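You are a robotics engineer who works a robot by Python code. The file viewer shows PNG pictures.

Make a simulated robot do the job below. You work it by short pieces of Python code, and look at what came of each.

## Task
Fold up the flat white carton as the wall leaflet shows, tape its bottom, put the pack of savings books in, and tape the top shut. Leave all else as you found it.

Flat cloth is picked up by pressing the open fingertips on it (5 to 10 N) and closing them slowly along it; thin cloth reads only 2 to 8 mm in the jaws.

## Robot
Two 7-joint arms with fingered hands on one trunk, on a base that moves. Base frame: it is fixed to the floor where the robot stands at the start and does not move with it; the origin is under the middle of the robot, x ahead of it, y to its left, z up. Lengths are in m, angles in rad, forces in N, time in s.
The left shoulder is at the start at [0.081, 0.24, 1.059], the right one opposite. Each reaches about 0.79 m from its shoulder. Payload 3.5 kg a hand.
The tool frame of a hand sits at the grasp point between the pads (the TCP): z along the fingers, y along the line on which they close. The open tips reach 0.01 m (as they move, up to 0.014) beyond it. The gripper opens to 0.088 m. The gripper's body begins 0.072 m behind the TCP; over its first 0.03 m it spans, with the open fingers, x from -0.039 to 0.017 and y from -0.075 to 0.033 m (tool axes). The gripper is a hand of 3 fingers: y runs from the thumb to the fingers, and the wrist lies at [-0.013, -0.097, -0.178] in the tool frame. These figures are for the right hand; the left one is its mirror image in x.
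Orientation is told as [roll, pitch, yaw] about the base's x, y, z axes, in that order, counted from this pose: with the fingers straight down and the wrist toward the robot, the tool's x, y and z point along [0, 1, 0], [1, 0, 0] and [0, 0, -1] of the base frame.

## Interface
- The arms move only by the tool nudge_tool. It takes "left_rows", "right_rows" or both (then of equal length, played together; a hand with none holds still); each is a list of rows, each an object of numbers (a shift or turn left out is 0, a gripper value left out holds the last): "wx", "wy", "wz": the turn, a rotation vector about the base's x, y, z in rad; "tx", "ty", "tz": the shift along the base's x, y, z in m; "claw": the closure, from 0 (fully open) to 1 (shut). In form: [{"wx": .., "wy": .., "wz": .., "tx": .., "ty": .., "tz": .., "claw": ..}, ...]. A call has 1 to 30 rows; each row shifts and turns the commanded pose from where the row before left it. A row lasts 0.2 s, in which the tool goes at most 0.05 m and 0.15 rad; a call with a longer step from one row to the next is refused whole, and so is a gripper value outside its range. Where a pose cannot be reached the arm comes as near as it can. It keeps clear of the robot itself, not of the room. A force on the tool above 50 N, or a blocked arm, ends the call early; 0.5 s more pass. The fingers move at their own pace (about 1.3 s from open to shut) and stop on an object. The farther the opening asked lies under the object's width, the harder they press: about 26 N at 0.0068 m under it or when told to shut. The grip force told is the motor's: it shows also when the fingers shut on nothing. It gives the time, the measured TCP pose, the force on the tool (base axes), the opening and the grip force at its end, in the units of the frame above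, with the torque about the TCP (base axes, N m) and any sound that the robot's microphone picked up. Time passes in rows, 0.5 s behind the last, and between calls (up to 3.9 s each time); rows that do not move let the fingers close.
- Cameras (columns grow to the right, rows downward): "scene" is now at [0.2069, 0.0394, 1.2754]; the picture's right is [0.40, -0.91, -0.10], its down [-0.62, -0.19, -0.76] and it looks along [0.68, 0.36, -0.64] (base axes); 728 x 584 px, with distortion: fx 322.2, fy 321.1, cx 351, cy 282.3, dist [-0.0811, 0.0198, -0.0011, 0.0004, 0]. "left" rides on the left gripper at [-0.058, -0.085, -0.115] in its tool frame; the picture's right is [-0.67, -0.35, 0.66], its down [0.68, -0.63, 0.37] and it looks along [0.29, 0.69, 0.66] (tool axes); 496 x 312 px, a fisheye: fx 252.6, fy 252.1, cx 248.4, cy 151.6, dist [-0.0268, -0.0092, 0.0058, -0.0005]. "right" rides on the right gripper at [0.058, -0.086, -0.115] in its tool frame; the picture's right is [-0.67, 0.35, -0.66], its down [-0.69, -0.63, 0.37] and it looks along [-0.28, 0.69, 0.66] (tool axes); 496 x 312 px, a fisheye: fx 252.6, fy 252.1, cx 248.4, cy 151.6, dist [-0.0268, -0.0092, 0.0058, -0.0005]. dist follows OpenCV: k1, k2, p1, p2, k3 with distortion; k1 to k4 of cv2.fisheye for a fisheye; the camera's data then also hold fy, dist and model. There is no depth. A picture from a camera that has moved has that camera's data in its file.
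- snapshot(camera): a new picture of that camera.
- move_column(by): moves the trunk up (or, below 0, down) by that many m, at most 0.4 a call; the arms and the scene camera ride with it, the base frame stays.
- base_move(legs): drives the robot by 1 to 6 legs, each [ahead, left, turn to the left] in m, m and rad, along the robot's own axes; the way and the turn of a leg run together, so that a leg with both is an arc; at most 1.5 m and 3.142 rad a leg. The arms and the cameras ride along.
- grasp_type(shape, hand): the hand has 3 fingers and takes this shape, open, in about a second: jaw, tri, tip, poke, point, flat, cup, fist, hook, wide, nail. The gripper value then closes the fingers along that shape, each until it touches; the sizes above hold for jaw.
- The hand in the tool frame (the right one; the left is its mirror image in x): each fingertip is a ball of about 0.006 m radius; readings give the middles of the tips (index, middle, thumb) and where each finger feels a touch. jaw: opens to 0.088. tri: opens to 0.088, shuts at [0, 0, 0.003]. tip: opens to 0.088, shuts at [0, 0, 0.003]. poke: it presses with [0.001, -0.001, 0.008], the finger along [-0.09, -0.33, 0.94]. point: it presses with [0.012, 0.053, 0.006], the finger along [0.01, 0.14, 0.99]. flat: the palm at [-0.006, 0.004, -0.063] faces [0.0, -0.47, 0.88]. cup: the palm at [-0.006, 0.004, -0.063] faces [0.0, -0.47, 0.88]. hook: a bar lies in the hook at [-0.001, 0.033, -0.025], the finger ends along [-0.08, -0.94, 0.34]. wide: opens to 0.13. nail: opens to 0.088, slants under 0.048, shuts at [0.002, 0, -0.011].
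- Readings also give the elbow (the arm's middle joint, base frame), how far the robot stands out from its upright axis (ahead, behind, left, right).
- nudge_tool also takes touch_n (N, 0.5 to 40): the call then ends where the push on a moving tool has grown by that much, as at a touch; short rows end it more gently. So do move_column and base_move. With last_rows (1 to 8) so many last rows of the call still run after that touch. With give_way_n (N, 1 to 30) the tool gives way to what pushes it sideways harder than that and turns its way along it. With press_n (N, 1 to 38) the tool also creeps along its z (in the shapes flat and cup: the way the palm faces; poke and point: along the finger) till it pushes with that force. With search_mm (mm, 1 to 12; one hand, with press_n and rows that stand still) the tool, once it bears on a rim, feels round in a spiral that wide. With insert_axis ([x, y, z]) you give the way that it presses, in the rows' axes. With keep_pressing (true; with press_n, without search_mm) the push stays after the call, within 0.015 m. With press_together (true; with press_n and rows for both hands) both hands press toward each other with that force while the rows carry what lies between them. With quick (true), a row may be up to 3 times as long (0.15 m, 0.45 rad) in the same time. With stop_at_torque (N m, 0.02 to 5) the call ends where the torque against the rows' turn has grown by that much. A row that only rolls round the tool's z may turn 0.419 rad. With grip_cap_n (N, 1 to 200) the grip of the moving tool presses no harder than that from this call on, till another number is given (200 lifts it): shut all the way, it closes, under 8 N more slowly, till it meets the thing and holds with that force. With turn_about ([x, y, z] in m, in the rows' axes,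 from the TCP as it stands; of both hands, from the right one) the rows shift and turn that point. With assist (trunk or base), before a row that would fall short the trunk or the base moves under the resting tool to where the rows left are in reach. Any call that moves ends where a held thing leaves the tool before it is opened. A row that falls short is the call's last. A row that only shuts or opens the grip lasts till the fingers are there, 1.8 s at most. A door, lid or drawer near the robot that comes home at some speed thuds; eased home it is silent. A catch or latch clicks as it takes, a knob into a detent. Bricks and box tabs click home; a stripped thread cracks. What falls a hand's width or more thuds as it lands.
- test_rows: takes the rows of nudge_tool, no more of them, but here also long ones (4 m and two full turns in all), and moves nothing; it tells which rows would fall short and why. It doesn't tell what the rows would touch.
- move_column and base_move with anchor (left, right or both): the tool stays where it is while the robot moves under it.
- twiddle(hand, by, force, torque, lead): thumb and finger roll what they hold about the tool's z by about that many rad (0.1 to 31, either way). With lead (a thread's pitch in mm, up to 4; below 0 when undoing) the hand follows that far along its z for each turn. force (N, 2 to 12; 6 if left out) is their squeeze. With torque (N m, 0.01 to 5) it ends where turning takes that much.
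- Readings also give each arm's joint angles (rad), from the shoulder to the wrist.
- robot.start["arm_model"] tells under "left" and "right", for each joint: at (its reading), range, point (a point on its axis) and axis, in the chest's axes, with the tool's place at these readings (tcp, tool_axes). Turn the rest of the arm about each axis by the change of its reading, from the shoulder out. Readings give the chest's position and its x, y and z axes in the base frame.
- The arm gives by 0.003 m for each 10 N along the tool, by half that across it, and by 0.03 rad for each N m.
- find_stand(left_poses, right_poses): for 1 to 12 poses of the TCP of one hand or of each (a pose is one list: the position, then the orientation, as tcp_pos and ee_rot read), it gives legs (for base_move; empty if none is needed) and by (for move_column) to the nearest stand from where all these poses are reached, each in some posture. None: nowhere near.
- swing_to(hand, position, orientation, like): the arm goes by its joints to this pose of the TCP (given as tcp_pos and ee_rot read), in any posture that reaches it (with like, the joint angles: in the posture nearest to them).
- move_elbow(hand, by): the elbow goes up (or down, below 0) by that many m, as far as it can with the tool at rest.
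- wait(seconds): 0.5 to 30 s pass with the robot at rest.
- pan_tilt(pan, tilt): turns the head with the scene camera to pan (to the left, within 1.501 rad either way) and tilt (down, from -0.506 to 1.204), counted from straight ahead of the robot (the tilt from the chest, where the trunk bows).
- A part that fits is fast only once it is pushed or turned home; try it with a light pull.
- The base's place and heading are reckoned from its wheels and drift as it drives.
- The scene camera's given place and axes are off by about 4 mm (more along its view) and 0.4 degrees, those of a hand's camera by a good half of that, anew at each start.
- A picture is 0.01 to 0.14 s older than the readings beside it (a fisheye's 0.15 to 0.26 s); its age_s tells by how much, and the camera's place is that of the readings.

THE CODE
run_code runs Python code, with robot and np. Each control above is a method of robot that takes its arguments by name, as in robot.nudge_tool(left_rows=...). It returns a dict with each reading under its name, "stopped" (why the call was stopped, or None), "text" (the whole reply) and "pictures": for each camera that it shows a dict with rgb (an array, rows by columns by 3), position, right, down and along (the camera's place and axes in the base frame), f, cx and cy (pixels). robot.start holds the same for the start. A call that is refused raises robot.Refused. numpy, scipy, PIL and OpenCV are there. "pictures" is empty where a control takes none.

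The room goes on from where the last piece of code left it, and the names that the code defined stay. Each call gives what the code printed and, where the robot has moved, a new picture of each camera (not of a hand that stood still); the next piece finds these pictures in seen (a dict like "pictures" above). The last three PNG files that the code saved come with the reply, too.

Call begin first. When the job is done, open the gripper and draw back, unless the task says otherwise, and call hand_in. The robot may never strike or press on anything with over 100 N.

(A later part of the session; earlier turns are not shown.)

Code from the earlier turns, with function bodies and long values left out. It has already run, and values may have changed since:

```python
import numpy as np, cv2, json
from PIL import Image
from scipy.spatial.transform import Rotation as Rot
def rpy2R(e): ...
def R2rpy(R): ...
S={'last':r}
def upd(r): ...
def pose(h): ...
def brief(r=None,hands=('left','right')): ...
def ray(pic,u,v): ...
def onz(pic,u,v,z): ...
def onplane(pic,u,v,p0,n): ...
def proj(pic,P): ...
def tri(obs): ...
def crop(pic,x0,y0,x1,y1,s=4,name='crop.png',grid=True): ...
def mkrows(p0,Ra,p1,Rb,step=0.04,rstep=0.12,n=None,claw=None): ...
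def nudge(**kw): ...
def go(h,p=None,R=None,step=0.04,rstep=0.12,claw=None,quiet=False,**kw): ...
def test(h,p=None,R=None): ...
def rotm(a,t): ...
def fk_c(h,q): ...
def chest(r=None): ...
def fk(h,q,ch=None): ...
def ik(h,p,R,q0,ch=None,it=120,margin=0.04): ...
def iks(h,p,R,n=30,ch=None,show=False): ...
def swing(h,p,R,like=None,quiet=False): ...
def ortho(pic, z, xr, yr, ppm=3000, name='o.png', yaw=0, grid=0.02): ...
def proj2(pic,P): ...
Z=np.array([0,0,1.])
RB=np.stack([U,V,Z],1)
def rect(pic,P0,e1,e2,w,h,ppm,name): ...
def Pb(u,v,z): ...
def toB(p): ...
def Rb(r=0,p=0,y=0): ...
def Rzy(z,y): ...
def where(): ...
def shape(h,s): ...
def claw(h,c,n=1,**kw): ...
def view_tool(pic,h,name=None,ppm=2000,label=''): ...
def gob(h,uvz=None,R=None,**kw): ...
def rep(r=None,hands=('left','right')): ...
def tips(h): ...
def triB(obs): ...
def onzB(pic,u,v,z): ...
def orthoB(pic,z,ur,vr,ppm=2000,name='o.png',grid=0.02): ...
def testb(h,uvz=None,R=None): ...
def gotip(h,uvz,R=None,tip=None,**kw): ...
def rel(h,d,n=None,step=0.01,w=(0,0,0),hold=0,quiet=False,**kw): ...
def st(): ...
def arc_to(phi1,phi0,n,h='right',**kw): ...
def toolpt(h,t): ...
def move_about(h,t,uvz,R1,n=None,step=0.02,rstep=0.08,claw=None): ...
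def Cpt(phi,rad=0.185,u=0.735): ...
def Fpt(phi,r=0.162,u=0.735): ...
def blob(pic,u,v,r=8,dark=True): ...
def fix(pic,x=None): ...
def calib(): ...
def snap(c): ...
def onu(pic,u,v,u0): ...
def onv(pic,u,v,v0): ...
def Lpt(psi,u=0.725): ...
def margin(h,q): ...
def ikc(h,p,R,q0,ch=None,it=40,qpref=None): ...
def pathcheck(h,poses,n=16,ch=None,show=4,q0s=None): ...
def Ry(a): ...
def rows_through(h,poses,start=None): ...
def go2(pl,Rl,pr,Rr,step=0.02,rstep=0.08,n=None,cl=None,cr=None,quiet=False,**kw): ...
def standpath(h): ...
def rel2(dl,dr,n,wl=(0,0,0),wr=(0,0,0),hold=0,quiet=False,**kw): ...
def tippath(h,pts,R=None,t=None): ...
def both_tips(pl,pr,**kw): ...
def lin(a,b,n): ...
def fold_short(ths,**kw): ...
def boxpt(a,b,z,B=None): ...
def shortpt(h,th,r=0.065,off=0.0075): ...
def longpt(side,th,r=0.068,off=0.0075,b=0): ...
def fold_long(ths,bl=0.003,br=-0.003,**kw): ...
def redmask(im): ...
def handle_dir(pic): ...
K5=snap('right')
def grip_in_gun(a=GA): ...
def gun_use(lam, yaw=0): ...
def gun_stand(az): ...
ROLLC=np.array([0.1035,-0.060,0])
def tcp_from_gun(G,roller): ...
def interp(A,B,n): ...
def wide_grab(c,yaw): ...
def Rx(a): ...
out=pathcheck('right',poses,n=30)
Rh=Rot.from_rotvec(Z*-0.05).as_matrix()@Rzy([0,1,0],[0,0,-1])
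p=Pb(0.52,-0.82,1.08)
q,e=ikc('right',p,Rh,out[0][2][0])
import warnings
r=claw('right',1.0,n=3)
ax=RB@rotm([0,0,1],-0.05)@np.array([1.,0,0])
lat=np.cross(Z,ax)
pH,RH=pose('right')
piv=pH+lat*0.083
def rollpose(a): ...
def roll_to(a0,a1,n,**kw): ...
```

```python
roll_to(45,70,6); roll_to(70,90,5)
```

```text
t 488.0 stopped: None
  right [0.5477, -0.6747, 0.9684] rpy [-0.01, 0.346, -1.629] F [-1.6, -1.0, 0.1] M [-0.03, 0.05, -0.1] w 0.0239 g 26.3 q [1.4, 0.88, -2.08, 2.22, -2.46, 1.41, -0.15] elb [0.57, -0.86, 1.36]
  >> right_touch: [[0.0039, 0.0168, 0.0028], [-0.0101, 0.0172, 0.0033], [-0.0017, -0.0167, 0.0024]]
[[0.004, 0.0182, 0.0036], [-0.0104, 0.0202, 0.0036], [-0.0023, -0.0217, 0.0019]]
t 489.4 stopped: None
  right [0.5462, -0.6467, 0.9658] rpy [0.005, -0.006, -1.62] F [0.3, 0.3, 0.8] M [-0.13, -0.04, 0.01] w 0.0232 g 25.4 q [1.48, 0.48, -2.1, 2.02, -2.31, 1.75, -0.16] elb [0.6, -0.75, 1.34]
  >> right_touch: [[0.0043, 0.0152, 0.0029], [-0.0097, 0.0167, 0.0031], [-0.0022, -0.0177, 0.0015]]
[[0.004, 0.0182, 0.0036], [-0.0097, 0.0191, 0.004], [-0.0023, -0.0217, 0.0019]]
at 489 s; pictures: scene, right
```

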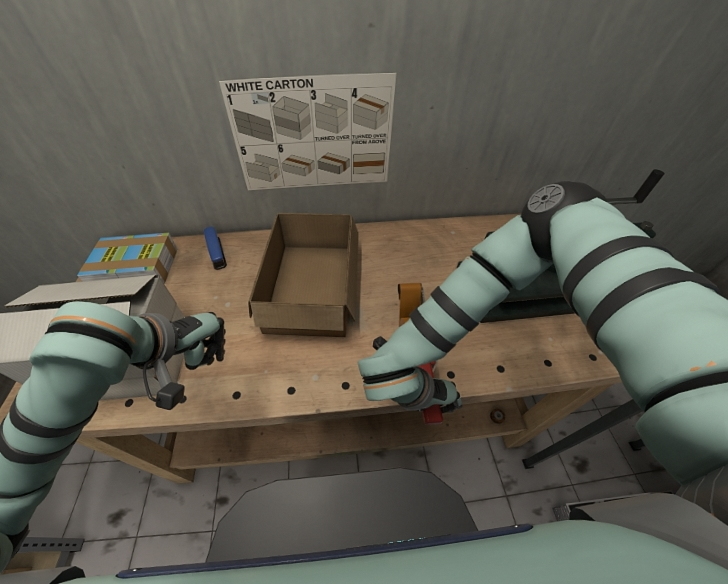

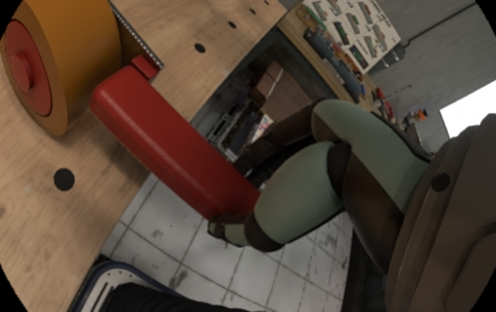

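```python
axb=toB(ax)
rel('right',(0,0,-0.003),n=1,w=tuple(axb*0.03),quiet=True)
rel('right',axb*0.08,step=0.008,touch_n=6)
p1,R1=pose('right'); cen=p1+ax*0.153; cen[2]=0.933
def pitchpose(a):
    M=rotm(lat,-a); return cen+M@(p1-cen), M@R1
print(toB(pitchpose(np.radians(24))[0]))
r=nudge(right_rows=rows_through('right',[pitchpose(a) for a in np.radians(np.linspace(0,20,8)[1:])]),touch_n=5); rep(r,('right',))
r=nudge(right_rows=rows_through('right',[pitchpose(a) for a in np.radians(np.linspace(20,25.5,8)[1:])]),touch_n=2.5); rep(r,('right',))
```

```text
t 493.5 stopped: None
  right [0.6254, -0.6522, 0.9624] rpy [0.006, 0.028, -1.623] F [-1.6, -0.4, 0.2] M [-0.06, -0.03, 0.05] w 0.0232 g 26.0 q [1.5, 0.52, -2.09, 1.79, -2.22, 1.66, -0.4] elb [0.6, -0.76, 1.35]
  >> right_touch: [[0.0037, 0.0163, 0.0032], [-0.0092, 0.016, 0.0028], [-0.0009, -0.0173, 0.0019]]
  tip [ 0.6285 -0.6704  0.9583]
[ 0.62669393 -0.65222451  0.89762753]
t 496.6 stopped: None
  right [0.6252, -0.653, 0.9075] rpy [0.35, 0.029, -1.616] F [-0.2, -0.1, 2.8] M [-0.11, -0.02, -0.04] w 0.0231 g 25.8 q [1.38, 0.38, -2.22, 1.77, -2.6, 1.68, 0.05] elb [0.6, -0.73, 1.3]
  >> right_touch: [[0.0046, 0.0157, 0.0027], [-0.0088, 0.016, 0.003], [-0.0011, -0.0184, 0.002]]
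t 497.5 stopped: stopped in row 2 (right hand): the force on the tool changed by as much as was asked; the commanded pose now lies on the row's line, as far along as the tool got
  right [0.6251, -0.653, 0.9074] rpy [0.364, 0.027, -1.609] F [0.0, -0.5, 1.5] M [-0.09, 0.04, -0.05] w 0.0236 g 26.2 q [1.38, 0.37, -2.22, 1.78, -2.61, 1.69, 0.07] elb [0.6, -0.73, 1.3]
  >> right_touch: [[0.0042, 0.0161, 0.0032], [-0.01, 0.0159, 0.0024], [-0.0015, -0.0175, 0.0023]]
  >> stopped in row 2 (right hand): the force on the tool changed by as much as was asked; the commanded pose now lies on the row's line, as far along as the tool got
at 497 s; pictures: scene, right
```

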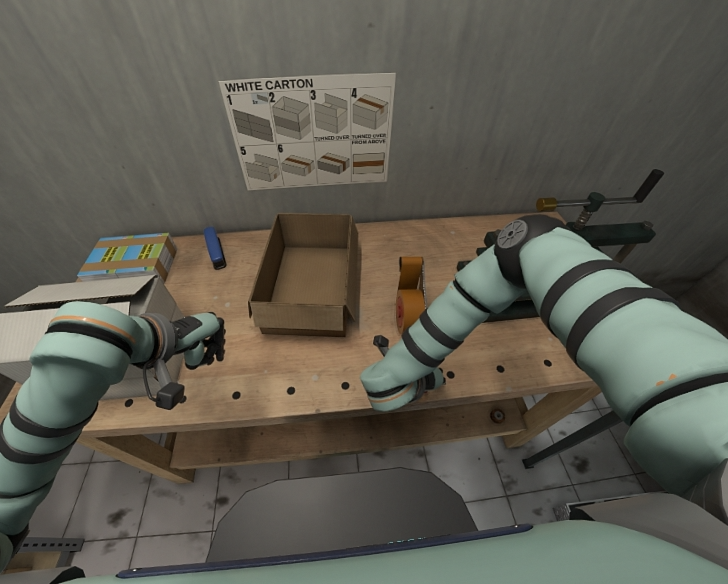

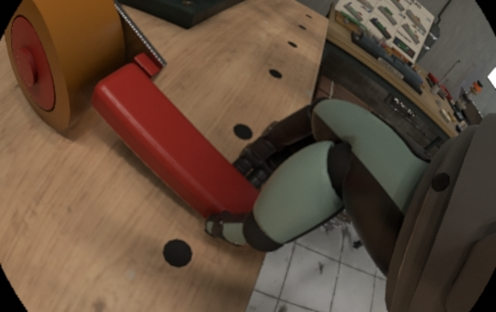

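```python
STAND_REL=dict(p=toB(pose('right')[0]),R=RB.T@pose('right')[1],q=S['last']['right_joint angles'])
r=claw('right',0.68,n=2); rep(r,('right',))
r=claw('right',0.5,n=2); rep(r,('right',))
r=upd(robot.wait(seconds=1))
rel('right',(-0.02,0,0.07),step=0.015)
K11=snap('right'); K12=snap('left')
```

```text
t 498.6 stopped: None
  right [0.6267, -0.652, 0.9086] rpy [0.367, 0.028, -1.61] F [0.7, 0.0, -0.7] M [-0.01, 0.02, 0.0] w 0.0308 g 15.1 q [1.38, 0.37, -2.22, 1.78, -2.61, 1.69, 0.07] elb [0.6, -0.73, 1.3]
  >> left_mean force: [-0.05, 0.06, -0.02]
  >> right_mean force: [-0.03, -0.14, 0.07]
  >> right_touch: [[0.0046, 0.0169, 0.0028], [-0.0095, 0.0162, 0.0031], [-0.0007, -0.0176, 0.0022]]
t 499.9 stopped: None
  right [0.6267, -0.6521, 0.9087] rpy [0.367, 0.028, -1.61] F [0.4, -0.3, -0.1] M [-0.01, 0.0, -0.04] w 0.0434 g 0.2 q [1.38, 0.37, -2.22, 1.78, -2.61, 1.69, 0.07] elb [0.6, -0.73, 1.3]
  >> left_mean force: [0.05, 0.08, 0.2]
  >> right_mean force: [0.07, -0.08, 0.07]
t 502.3 stopped: None
  right [0.6044, -0.6502, 0.9782] rpy [0.368, 0.03, -1.607] F [0.2, 0.6, -0.4] M [-0.03, 0.01, -0.02] w 0.0438 g 0.1 q [1.55, 0.45, -2.19, 2.05, -2.57, 1.78, 0.12] elb [0.61, -0.73, 1.36]
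  tip [ 0.609  -0.6775  0.9765]
at 502 s; pictures: scene, right
```

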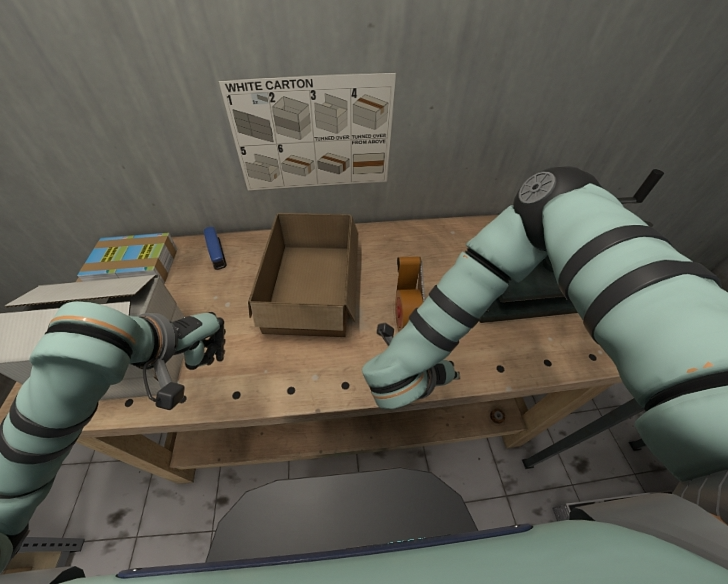

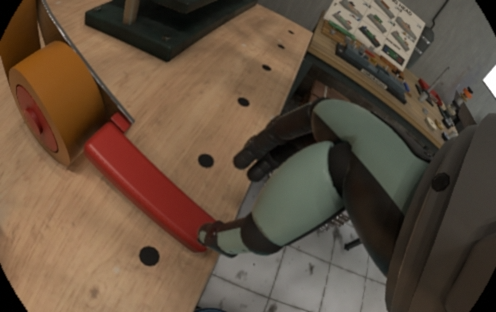

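```python
gob('right',(0.58,-0.70,1.12))
G=gun_stand(-0.05); RLg=RB@G@grip_in_gun()
print(np.round(RB.T@RLg,2))
p=Pb(0.64,-0.66,1.10); q,e=ikc('right',p,RLg,[0.22,0.85,-0.95,1.65,1.18,0.26,-1.93]); print(q,e)
swing('right',p,RLg,q)
gob('left',(0.70,-0.42,1.04),Rb(-0.9,0,-0.9))
```

```text
t 504.3 stopped: None
  right [0.582, -0.7003, 1.121] rpy [0.368, 0.03, -1.607] F [0.2, -0.2, 0.0] M [0.03, -0.0, 0.03] w 0.0438 g 0.0 q [1.89, 0.81, -2.15, 2.48, -2.45, 1.85, 0.02] elb [0.57, -0.8, 1.49]
[[-0.31  0.05  0.95]
 [ 0.02  1.   -0.05]
 [-0.95  0.   -0.31]]
[-0.32179831  0.51246523 -0.18695027  2.37093046  0.9713081  -0.70609818
 -1.52326535] 0.00026257639179274933
t 508.9 stopped: None
  right p [0.7138, -0.5785, 1.1] rpy [-1.26, 0.002, 1.641] F [1.0, 0.0, -0.4] M [0.01, -0.01, 0.01] w 0.0438 g 0.1 jaw
  q [-0.319, 0.569, -0.213, 2.382, 0.911, -0.656, -1.461]
t 511.1 stopped: None
  left [0.7007, -0.4216, 1.0397] rpy [-0.903, -0.001, -0.904] F [-0.4, 0.6, -0.4] M [0.0, 0.01, -0.01] w 0.0 g 0.0 q [0.56, 0.26, -0.24, 1.26, 1.99, -1.82, 0.34] elb [0.48, -0.18, 1.12]
at 511 s; pictures: scene, right, left
```

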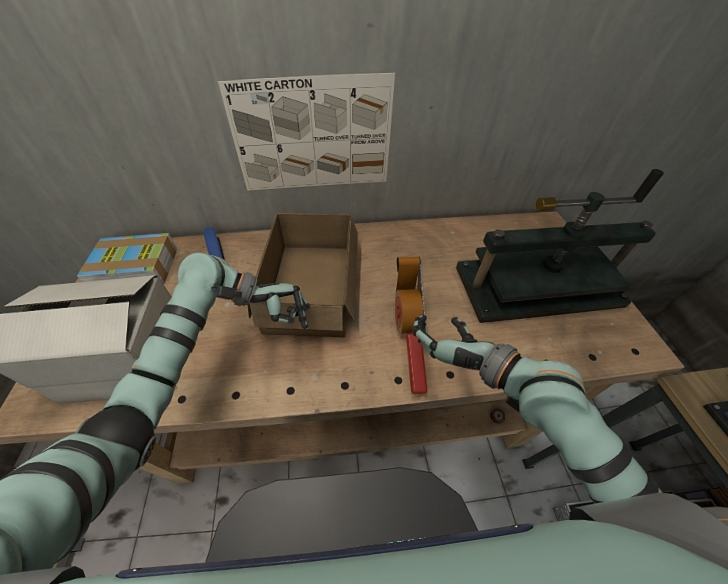

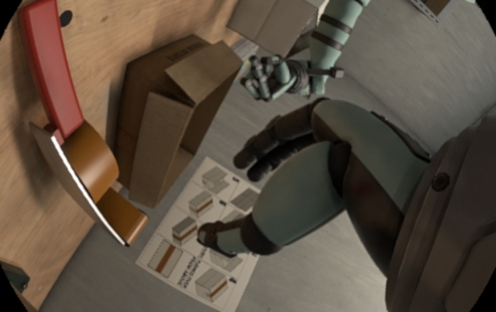

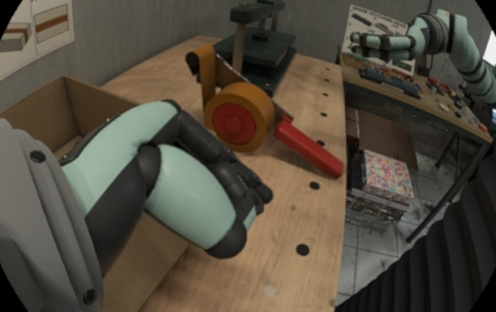

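```python
K11=seen['right']; K12=seen['left']; K13=fix(seen['scene'])
def sideview(pic,v0,ur,zr,yaw=0,ppm=3000,name='a.png',u0=None,grid=0.02):
    u0=(ur[0]+ur[1])/2 if u0 is None else u0
    e1=RB@np.array([np.cos(yaw),np.sin(yaw),0]); P0=Pb(u0,v0,zr[1])+e1*(ur[0]-u0)
    im=rect(pic,P0,e1,-Z,ur[1]-ur[0],zr[1]-zr[0],ppm,None).copy()
    for x in np.arange(np.ceil(ur[0]/grid)*grid,ur[1],grid):
        c=int((x-ur[0])*ppm); cv2.putText(im,'%.2f'%x,(c-15,14),0,0.4,(255,255,0),1)
        for z in np.arange(np.ceil(zr[0]/grid)*grid,zr[1],grid): cv2.circle(im,(c,int((zr[1]-z)*ppm)),1,(0,255,255),-1)
    for z in np.arange(np.ceil(zr[0]/grid)*grid,zr[1],grid): cv2.putText(im,'%.2f'%z,(2,int((zr[1]-z)*ppm)+4),0,0.4,(255,255,0),1)
    if name: Image.fromarray(im).save(name)
    return im
sideview(K12,-0.633,(0.57,0.9),(0.86,1.07),yaw=-0.04,u0=0.78,name='a.png')
sideview(K11,-0.687,(0.57,0.9),(0.86,1.07),yaw=-0.04,u0=0.78,name='b.png')
crop(K13,380,245,450,405,6,'c.png')
```

```text
at 511 s; pictures: a.png, b.png, c.png
```

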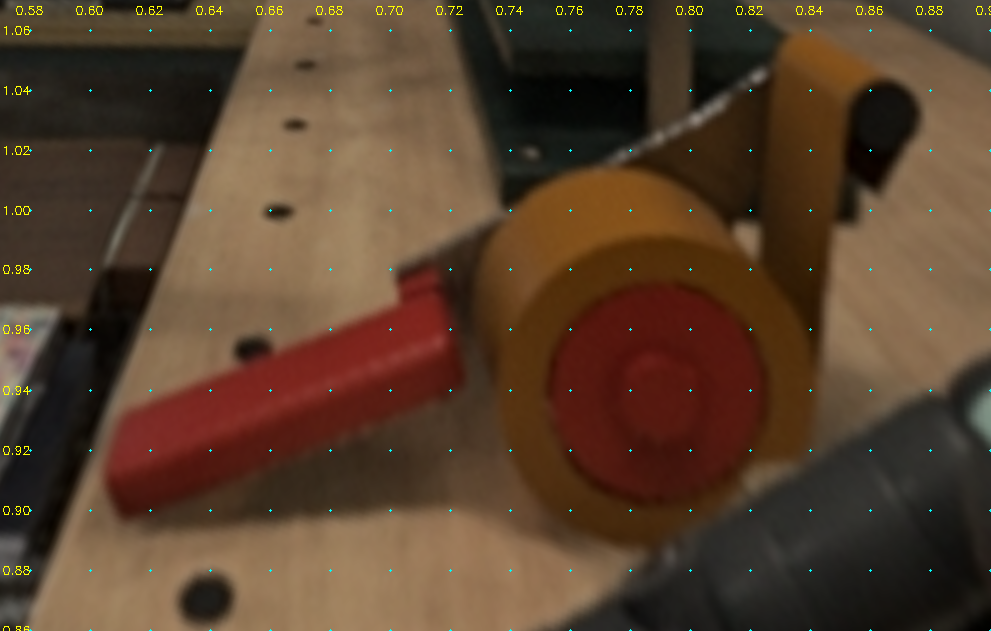

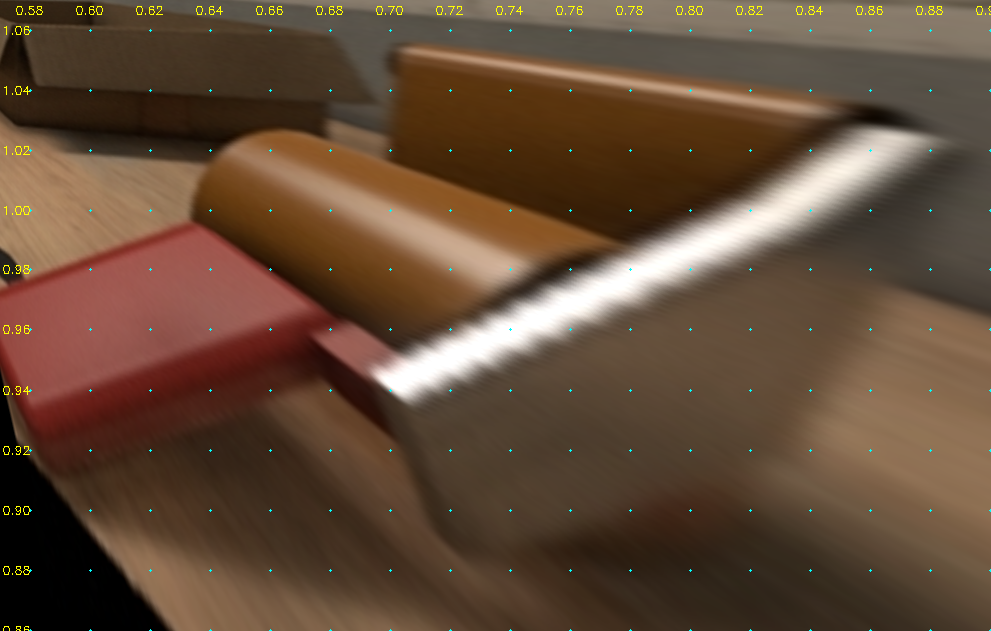

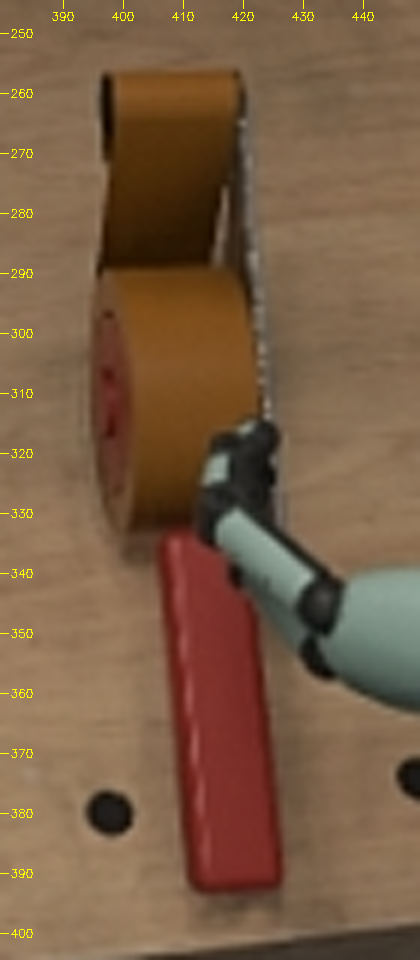

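```python
crop(K12,170,30,360,190,5,'a.png')
print('knob',triB([(K12,232,124.5),(K13,397,311)]),'roller',triB([(K12,192,64),(K13,397,262)]))
print('hend',triB([(K12,343,171),(K13,419,392)]))
for uv in [(412,391),(426,390),(407,335)]: print(onzB(K13,*uv,0.907 if uv[1]>380 else 0.955))
for uv in [(398,257),(419,257)]: print(onzB(K13,*uv,1.037))
for uv in [(401,300),(422,300),(424,300)]: print(onzB(K13,*uv,0.985))
```

```text
knob ([0.7879, -0.6268, 0.9417], [0.0012, 0.0012]) roller ([0.863, -0.6325, 1.0262], [0.0016, 0.0016])
hend ([0.6006, -0.6417, 0.9049], [0.0001, 0.0001])
[ 0.6034 -0.6271  0.907 ]
[ 0.6023 -0.6568  0.907 ]
[ 0.7108 -0.6325  0.955 ]
[ 0.8706 -0.6349  1.037 ]
[ 0.8658 -0.6834  1.037 ]
[ 0.7851 -0.6306  0.985 ]
[ 0.7802 -0.6779  0.985 ]
[ 0.7797 -0.6825  0.985 ]
at 511 s; pictures: a.png
```

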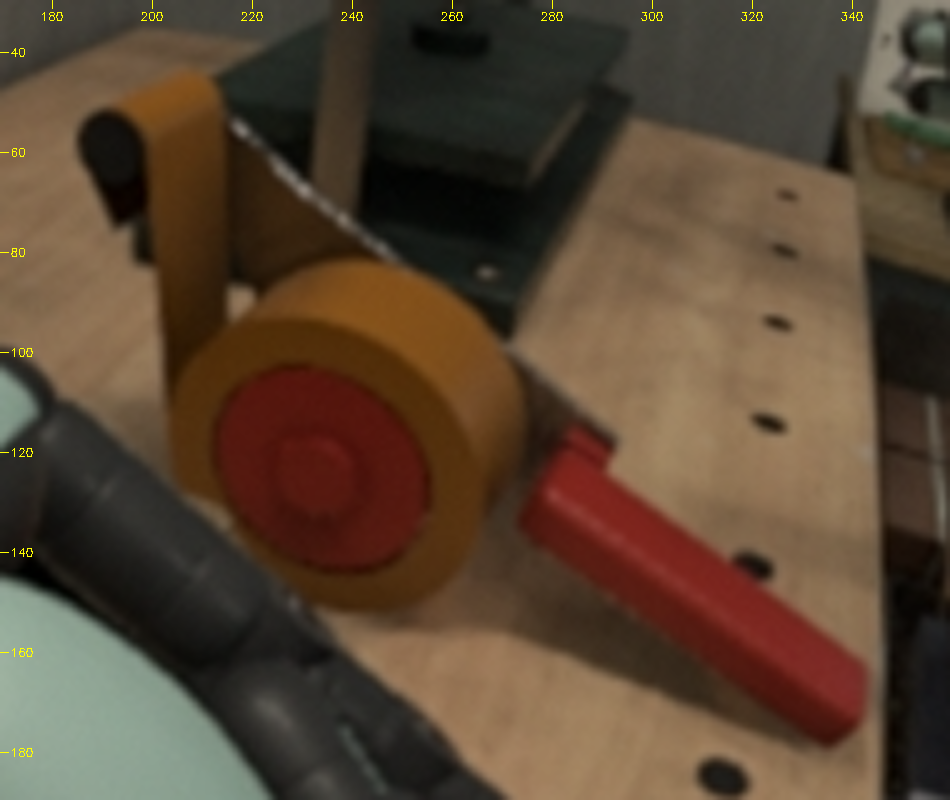

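```python
def gun_stand(az,s=np.radians(22.3)):
    h=np.array([-np.cos(az),-np.sin(az),0])
    gx=np.cos(s)*h-np.sin(s)*Z; gy=np.sin(s)*h+np.cos(s)*Z; return np.stack([gx,gy,np.cross(gx,gy)],1)
G=gun_stand(-0.06); rollc=np.array([0.793,-0.665,0.934]); roller=rollc-G@ROLLC
pg,RLg=tcp_from_gun(G,roller); pg=toB(pg); av=-toB(RLg[:,2]); print(pg,av)
claw('right',0.0,n=2)
gob('right',pg+av*0.09+np.array([0,0,0.03]),RLg,step=0.03)
gob('right',pg+av*0.06,RLg,step=0.02)
gob('right',pg+av*0.025,RLg,step=0.004,touch_n=2)
K12=snap('left'); sideview(K12,-0.63,(0.57,0.9),(0.86,1.07),yaw=-0.06,u0=0.78,name='a.png')
K13=snap('scene'); crop(K13,370,245,490,405,6,'c.png')
```

```text
[ 0.77170114 -0.66372053  0.94254233] [-0.93977641  0.05645435  0.33709526]
t 514.0 stopped: None
  right [0.6871, -0.6585, 1.001] rpy [-1.224, 0.001, 1.509] F [0.5, -0.6, -0.1] M [0.0, 0.01, 0.0] w 0.0815 g 0.0 q [-0.17, 0.59, -0.39, 1.99, 0.94, -0.35, -1.68] elb [0.26, -0.87, 1.1]
t 515.2 stopped: None
  right [0.7143, -0.6607, 0.9653] rpy [-1.23, 0.0, 1.51] F [0.1, -0.4, 0.3] M [-0.04, 0.01, -0.01] w 0.0815 g 0.0 q [-0.03, 0.65, -0.55, 1.79, 1.0, -0.13, -1.77] elb [0.3, -0.88, 1.11]
t 517.6 stopped: None
  right [0.7487, -0.6628, 0.9508] rpy [-1.221, -0.002, 1.508] F [-0.1, 0.6, -0.1] M [-0.05, 0.01, -0.02] w 0.0815 g 0.0 q [0.13, 0.69, -0.67, 1.64, 1.03, -0.03, -1.74] elb [0.35, -0.89, 1.12]
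at 520 s; pictures: scene, right, a.png, c.png
```

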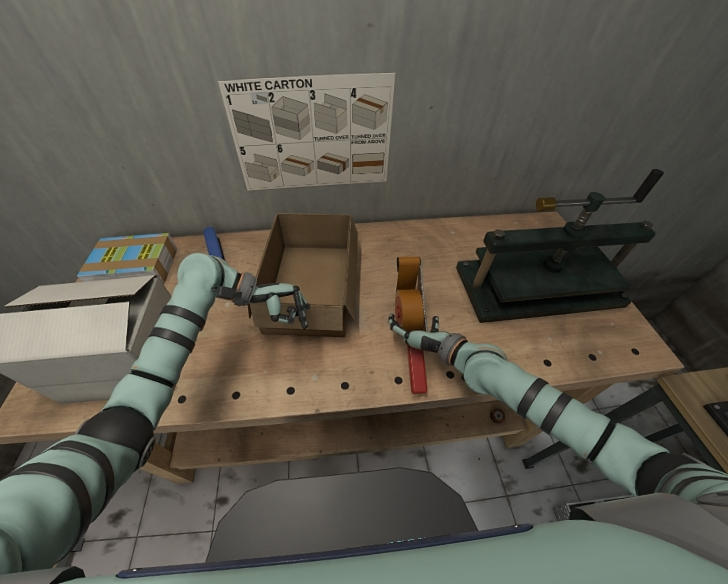

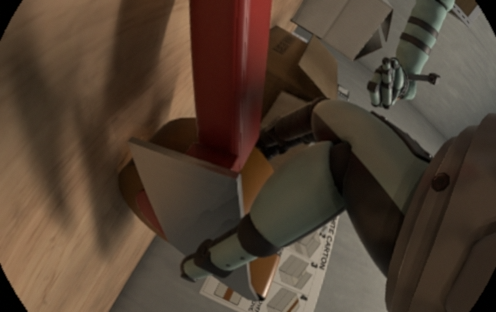

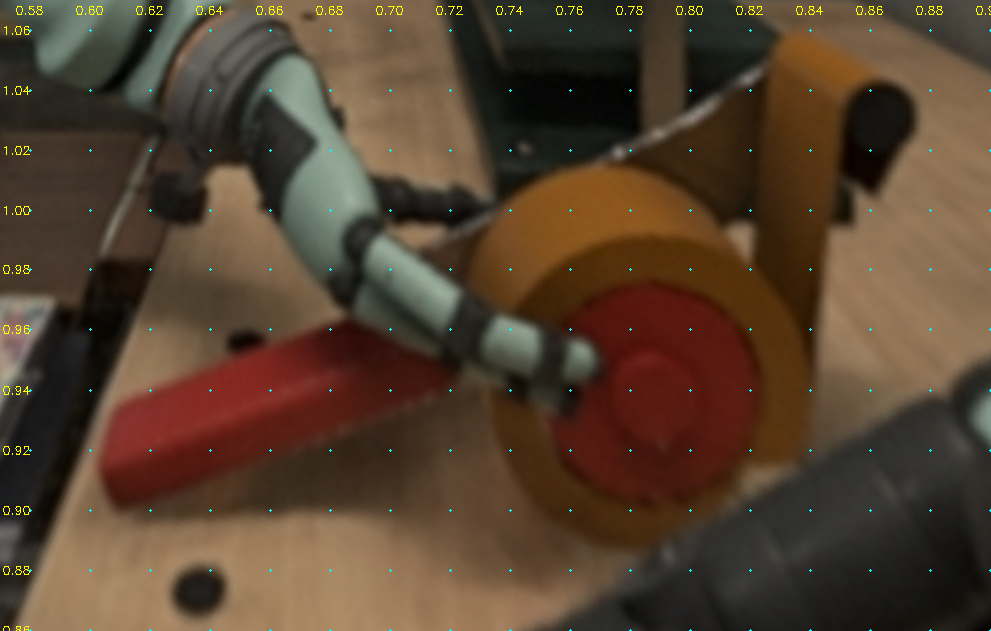

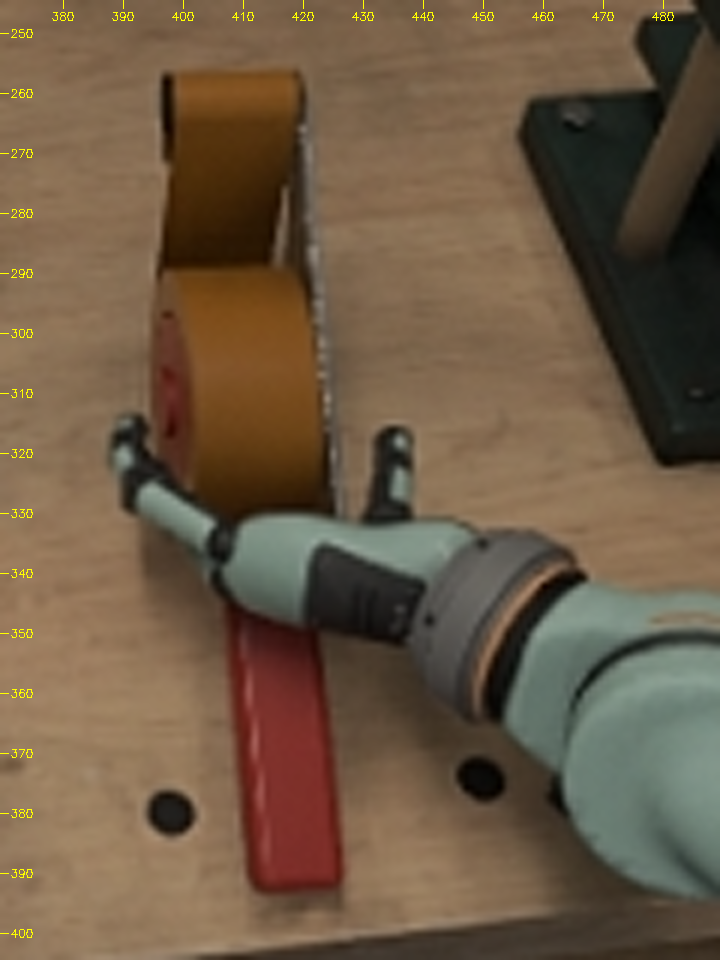

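```python
def touches(h='right'): return [l for l in S['last']['text'].split('\n') if h+'_touch' in l]
for i in range(8):
    r=rel('right',-av*0.003,n=1,hold=2,quiet=True); print(i,np.round(toB(pose('right')[0])-pg,4),np.round(toB(r['right_force']),1),np.round(toB(r['right_moment']),2),touches())
    if touches() or np.linalg.norm(r['right_force'])>2: break
K12=snap('left'); sideview(K12,-0.63,(0.57,0.9),(0.86,1.07),yaw=-0.06,u0=0.78,name='a.png')
```

```text
0 [-0.0202  0.0015  0.0087] [-0.7  0.2  0.7] [-0.01  0.   -0.02] []
1 [-0.0173  0.0009  0.0063] [ 0.1  0.4 -0.5] [ 0.02 -0.03  0.02] []
2 [-0.0145  0.0003  0.0056] [-0.  -0.1 -0.6] [0.06 0.   0.  ] []
3 [-0.0111  0.0003  0.004 ] [ 0.8 -0.3  0.4] [ 0.01 -0.04  0.03] []
4 [-0.0085  0.001   0.004 ] [0.6 0.5 0.3] [-0.01 -0.01 -0.01] []
5 [-0.0058  0.0008  0.0034] [-0.5 -1.7  1.9] [-0.02  0.03  0.03] ['right_touch: [-, -, [0.0125, -0.0252, -0.0535]]']
at 528 s; pictures: scene, right, a.png
```

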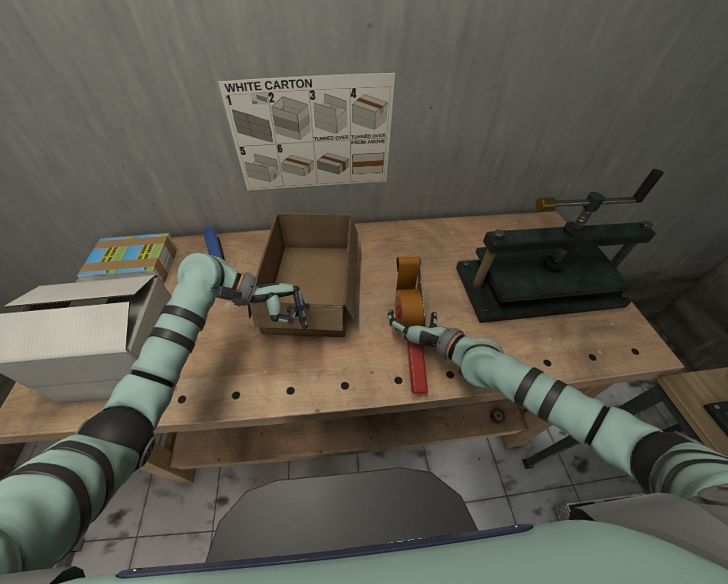

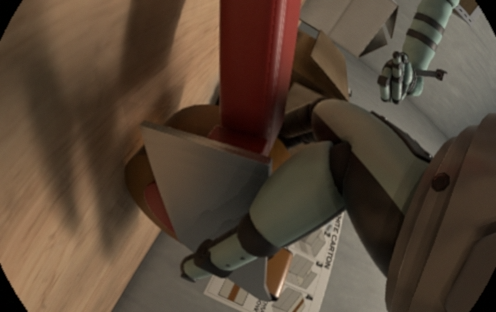

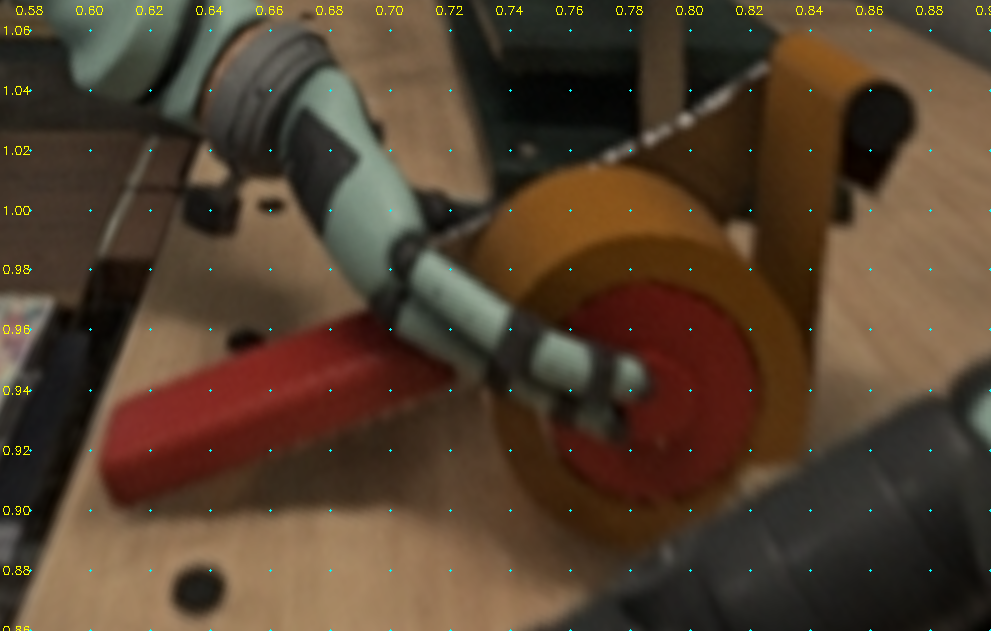

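```python
rel('right',av*0.001,n=1,quiet=True)
for c_ in (0.2,0.32,0.45,1.0):
    r=claw('right',c_,n=3); print(c_,r['right_width'],r['right_grip_force'],np.round(toB(r['right_force']),1),np.round(toB(r['right_moment']),2),touches(),r['right_fingertips'])
LG_PICK=dict(p=toB(pose('right')[0]),R=RB.T@pose('right')[1],q=S['last']['right_joint angles'])
K14=snap('right'); K12=snap('left'); sideview(K12,-0.63,(0.57,0.9),(0.86,1.07),yaw=-0.06,u0=0.78,name='a.png')
```

```text
0.2 0.061 2.2 [-0.1  1.3  0.4] [-0.02  0.   -0.02] ['right_touch: [[0.005, 0.0297, 0.0037], -, [0.0122, -0.0244, -0.0508]]'] [[0.0053, 0.0345, 0.0043], [-0.0094, 0.0385, 0.0032], [0.0002, -0.0308, 0.0027]]
0.32 0.0587 0.8 [ 0.5  0.8 -0.8] [0.   0.   0.02] ['right_touch: [[0.0052, 0.03, 0.0031], -, [0.0126, -0.0239, -0.0518]]'] [[0.0042, 0.0351, 0.0032], [-0.0087, 0.0371, 0.0033], [0.0002, -0.0343, 0.0032]]
0.45 0.0505 5.8 [0.1 0.7 0. ] [ 0.01  0.01 -0.01] ['right_touch: [[0.0052, 0.0278, 0.003], [-0.0089, 0.0286, 0.0036], [0.0003, -0.0257, 0.0027]]'] [[0.005, 0.0319, 0.003], [-0.0101, 0.0329, 0.0033], [0.0001, -0.0298, 0.0034]]
1.0 0.0431 26.0 [ 0.2  1.3 -0.2] [-0.03  0.09  0.  ] ['right_touch: [[0.0038, 0.0278, 0.0034], [-0.0087, 0.0278, 0.0028], [-0.0001, -0.0259, 0.0028]]'] [[0.0035, 0.0314, 0.0031], [-0.009, 0.0325, 0.0029], [0.0, -0.0285, 0.0022]]
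at 535 s; pictures: scene, right, a.png
```

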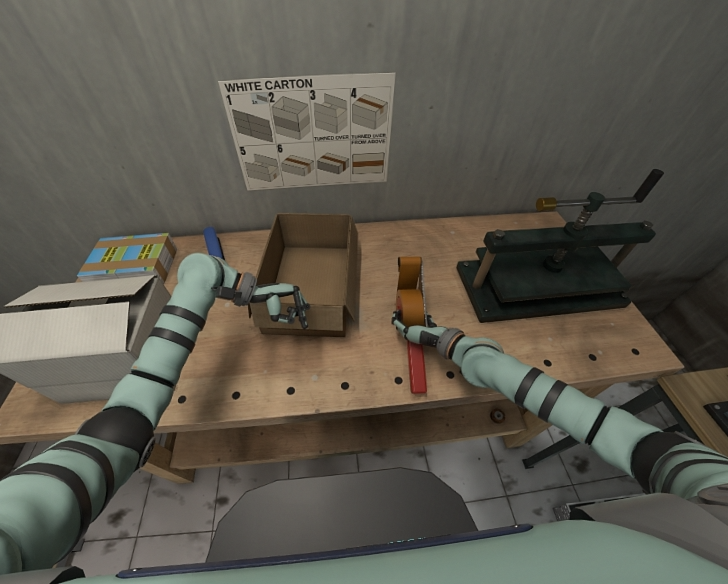

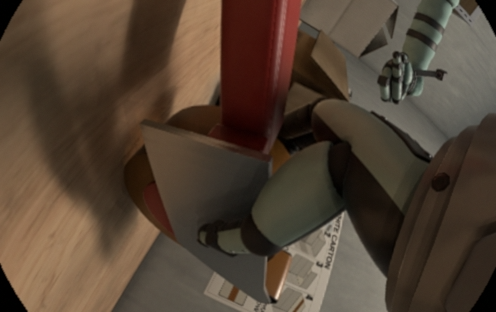

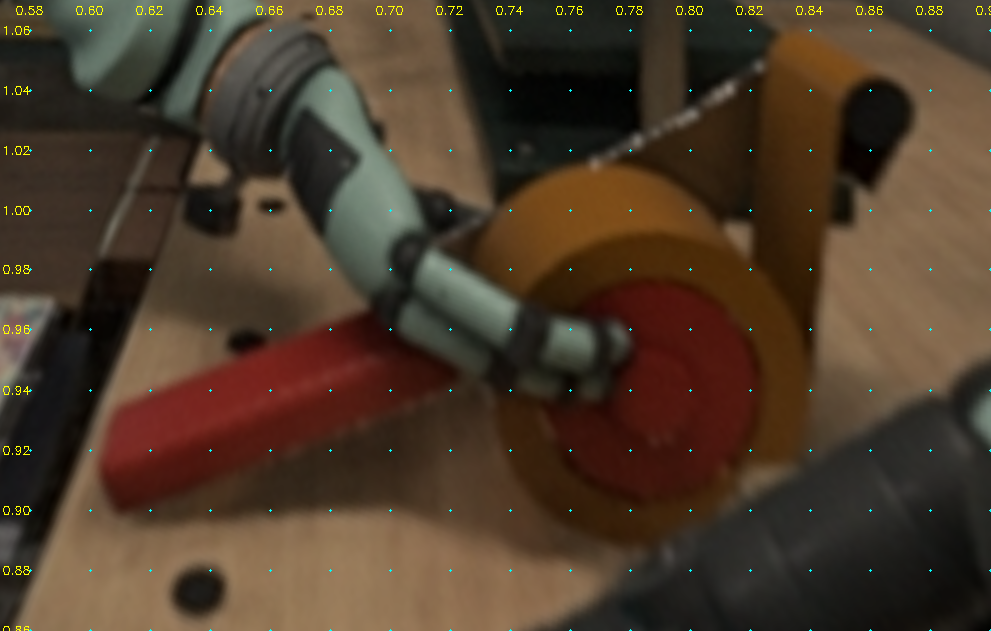

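```python
latb=toB(RLg[:,1])
tot=0
for i in range(8):
    r=rel('right',(0,0,0),n=1,w=tuple(-latb*0.025),hold=2,quiet=True); tot+=0.025
    print(round(tot,3),np.round(toB(r['right_force']),1),np.round(toB(r['right_moment']),2),r['right_width'],touches())
    if abs(toB(r['right_moment'])[1])>0.55: break
K15=snap('right'); Image.fromarray(np.hstack([K14['rgb'],K15['rgb']])).resize((1488,468)).save('a.png')
```

```text
0.025 [ 1.5 -0.5  1.8] [-0.12  0.2   0.02] 0.0425 ['right_touch: [[0.004, 0.0282, 0.0028], [-0.0088, 0.0287, 0.0031], [-0.0004, -0.0261, 0.0025]]']
0.05 [ 0.9 -0.1  4.2] [-0.11  0.42  0.05] 0.0425 ['right_touch: [[0.0035, 0.0284, 0.0038], [-0.0091, 0.028, 0.0029], [-0.0001, -0.0261, 0.0022]]']
0.075 [-0.8  0.6  6.1] [-0.16  0.61  0.  ] 0.0425 ['right_touch: [[0.0045, 0.029, 0.0034], [-0.008, 0.0276, 0.0037], [0.0006, -0.0253, 0.0033]]']
at 537 s; pictures: scene, right, a.png
```

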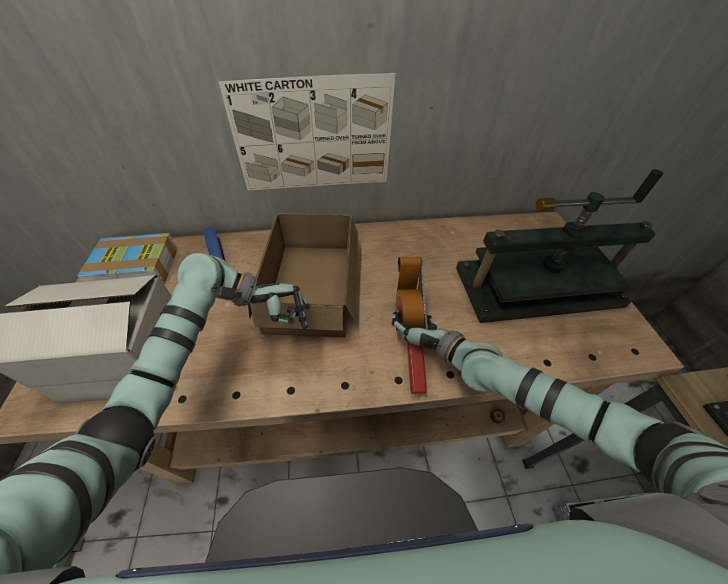

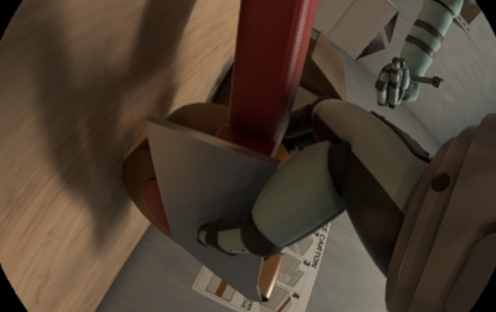

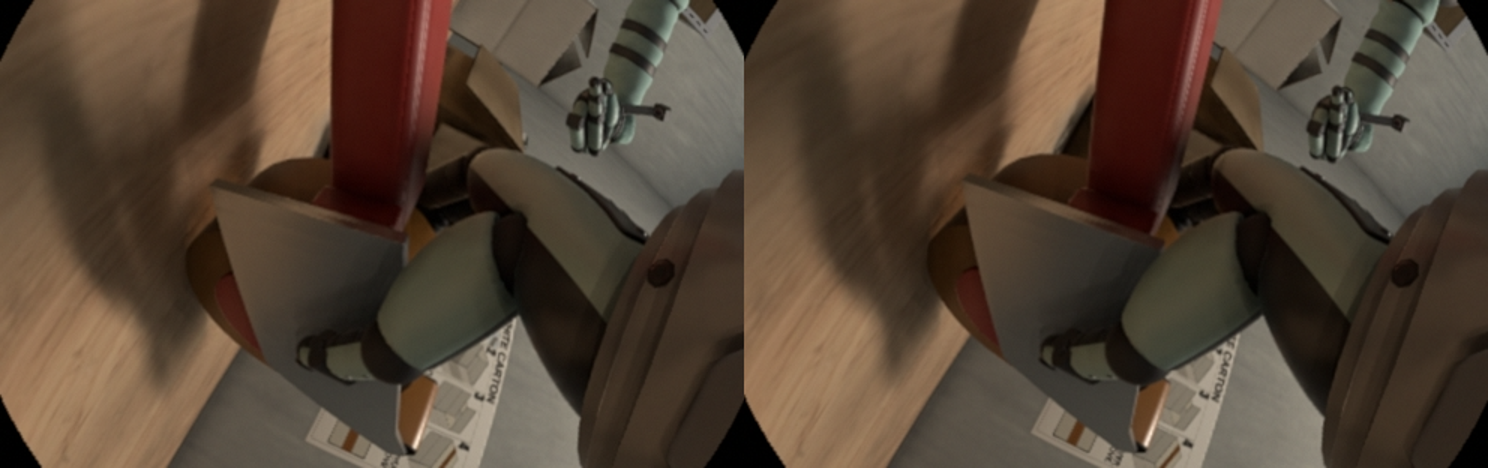

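```python
rel('right',(0,0,0),n=2,w=tuple(latb*0.065),quiet=True)
rel('right',(0,0,0.035),n=5,hold=3)
K16=snap('right')
Rl_=Rzy([0.1,-0.6,-0.8],[1,0,0])
gotip('left',(0.615,-0.62,1.01),Rl_,step=0.03)
gotip('left',(0.62,-0.648,0.975),Rl_,step=0.01,touch_n=2)
rel('left',(0,0,-0.025),step=0.002,touch_n=1.2)
for i in range(5):
    r=rel('left',(0,0,-0.003),n=1,hold=2,quiet=True); print(i,np.round(tips('left')[0],4),np.round(toB(r['left_force']),1),np.round(toB(r['right_force']),1),np.round(toB(r['right_moment']),2),touches('left'))
    if abs(toB(r['right_moment'])[1])>0.45: break
K17=snap('right')
rel('left',(0,0.02,0.04),n=4,hold=2,quiet=True)
K18=snap('right')
d=np.zeros_like(K5['rgb']); d[...,0]=redmask(K16['rgb'])*255; d[...,1]=redmask(K17['rgb'])*255; d[...,2]=redmask(K18['rgb'])*255
Image.fromarray(np.hstack([K17['rgb'],d])).resize((1488,468)).save('a.png')
```

```text
t 540.0 stopped: None
  right [0.7649, -0.6631, 0.9821] rpy [-1.232, 0.0, 1.516] F [0.7, -0.5, -4.2] M [-0.03, 0.0, -0.03] w 0.0424 g 26.1 q [0.13, 0.67, -0.57, 1.69, 1.09, -0.16, -1.76] elb [0.35, -0.88, 1.12]
  >> left_mean force: [0.06, -0.13, 0.04]
  >> right_mean force: [0.05, -0.27, -3.96]
  >> right_touch: [[0.0055, 0.0282, 0.0022], [-0.0081, 0.0279, 0.0028], [0.0005, -0.0254, 0.0034]]
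  tip [ 0.7676 -0.6319  0.9761]
t 542.4 stopped: None
  left [0.617, -0.6167, 1.0096] rpy [-0.643, -0.079, 0.059] F [0.3, -0.1, -0.1] M [-0.01, 0.0, 0.0] w 0.0 g 0.1 q [0.11, -0.09, -0.89, 1.8, 0.03, -1.23, 1.56] elb [0.34, -0.28, 1.07]
  >> right_touch: [[0.0056, 0.0282, 0.0035], [-0.0079, 0.029, 0.0028], [0.0003, -0.0252, 0.0025]]
  tip [ 0.6165 -0.6194  1.0087]
t 544.6 stopped: None
  left [0.618, -0.6445, 0.9779] rpy [-0.652, -0.077, 0.059] F [0.1, 0.5, 0.4] M [0.01, -0.08, 0.02] w 0.0 g 0.0 q [0.26, -0.06, -1.01, 1.62, -0.03, -1.16, 1.8] elb [0.37, -0.28, 1.07]
  >> right_touch: [[0.0059, 0.028, 0.0035], [-0.0083, 0.0277, 0.0027], [0.0002, -0.026, 0.0033]]
  tip [ 0.6175 -0.6472  0.977 ]
t 547.6 stopped: None
  left [0.6186, -0.6448, 0.9525] rpy [-0.652, -0.077, 0.059] F [-0.8, 0.7, 0.1] M [0.01, -0.0, 0.01] w 0.0 g 0.0 q [0.34, -0.01, -1.11, 1.54, -0.04, -1.11, 1.97] elb [0.4, -0.27, 1.08]
  >> right_touch: [[0.005, 0.0286, 0.0033], [-0.0096, 0.0284, 0.0028], [0.0012, -0.0256, 0.0033]]
  tip [ 0.6181 -0.6475  0.9516]
0 [ 0.6174 -0.6485  0.9494] [-0.3  0.4 -0.4] [-0.1  0.1 -4.2] [0.   0.04 0.  ] []
1 [ 0.6186 -0.649   0.9465] [-0.3  0.1  0.5] [ 0.  -0.6 -4.1] [ 0.    0.   -0.01] []
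2 [ 0.6179 -0.65    0.9428] [ 0.4 -0.2 -0.7] [-0.3  0.1 -5.4] [-0.01 -0.03  0.  ] []
3 [ 0.6174 -0.6492  0.9398] [-0.5 -1.   1.1] [ 1.  -0.1 -5.2] [-0.03 -0.04 -0.01] ['left_touch: [[0.0025, 0.0017, 0.0083], -, -]']
4 [ 0.6194 -0.6507  0.9369] [-0.2  0.4  0.8] [ 0.4 -0.1 -4.2] [ 0.01 -0.08  0.04] ['left_touch: [[0.0024, 0.0028, 0.0094], -, -]']
at 553 s; pictures: scene, right, left, a.png
```

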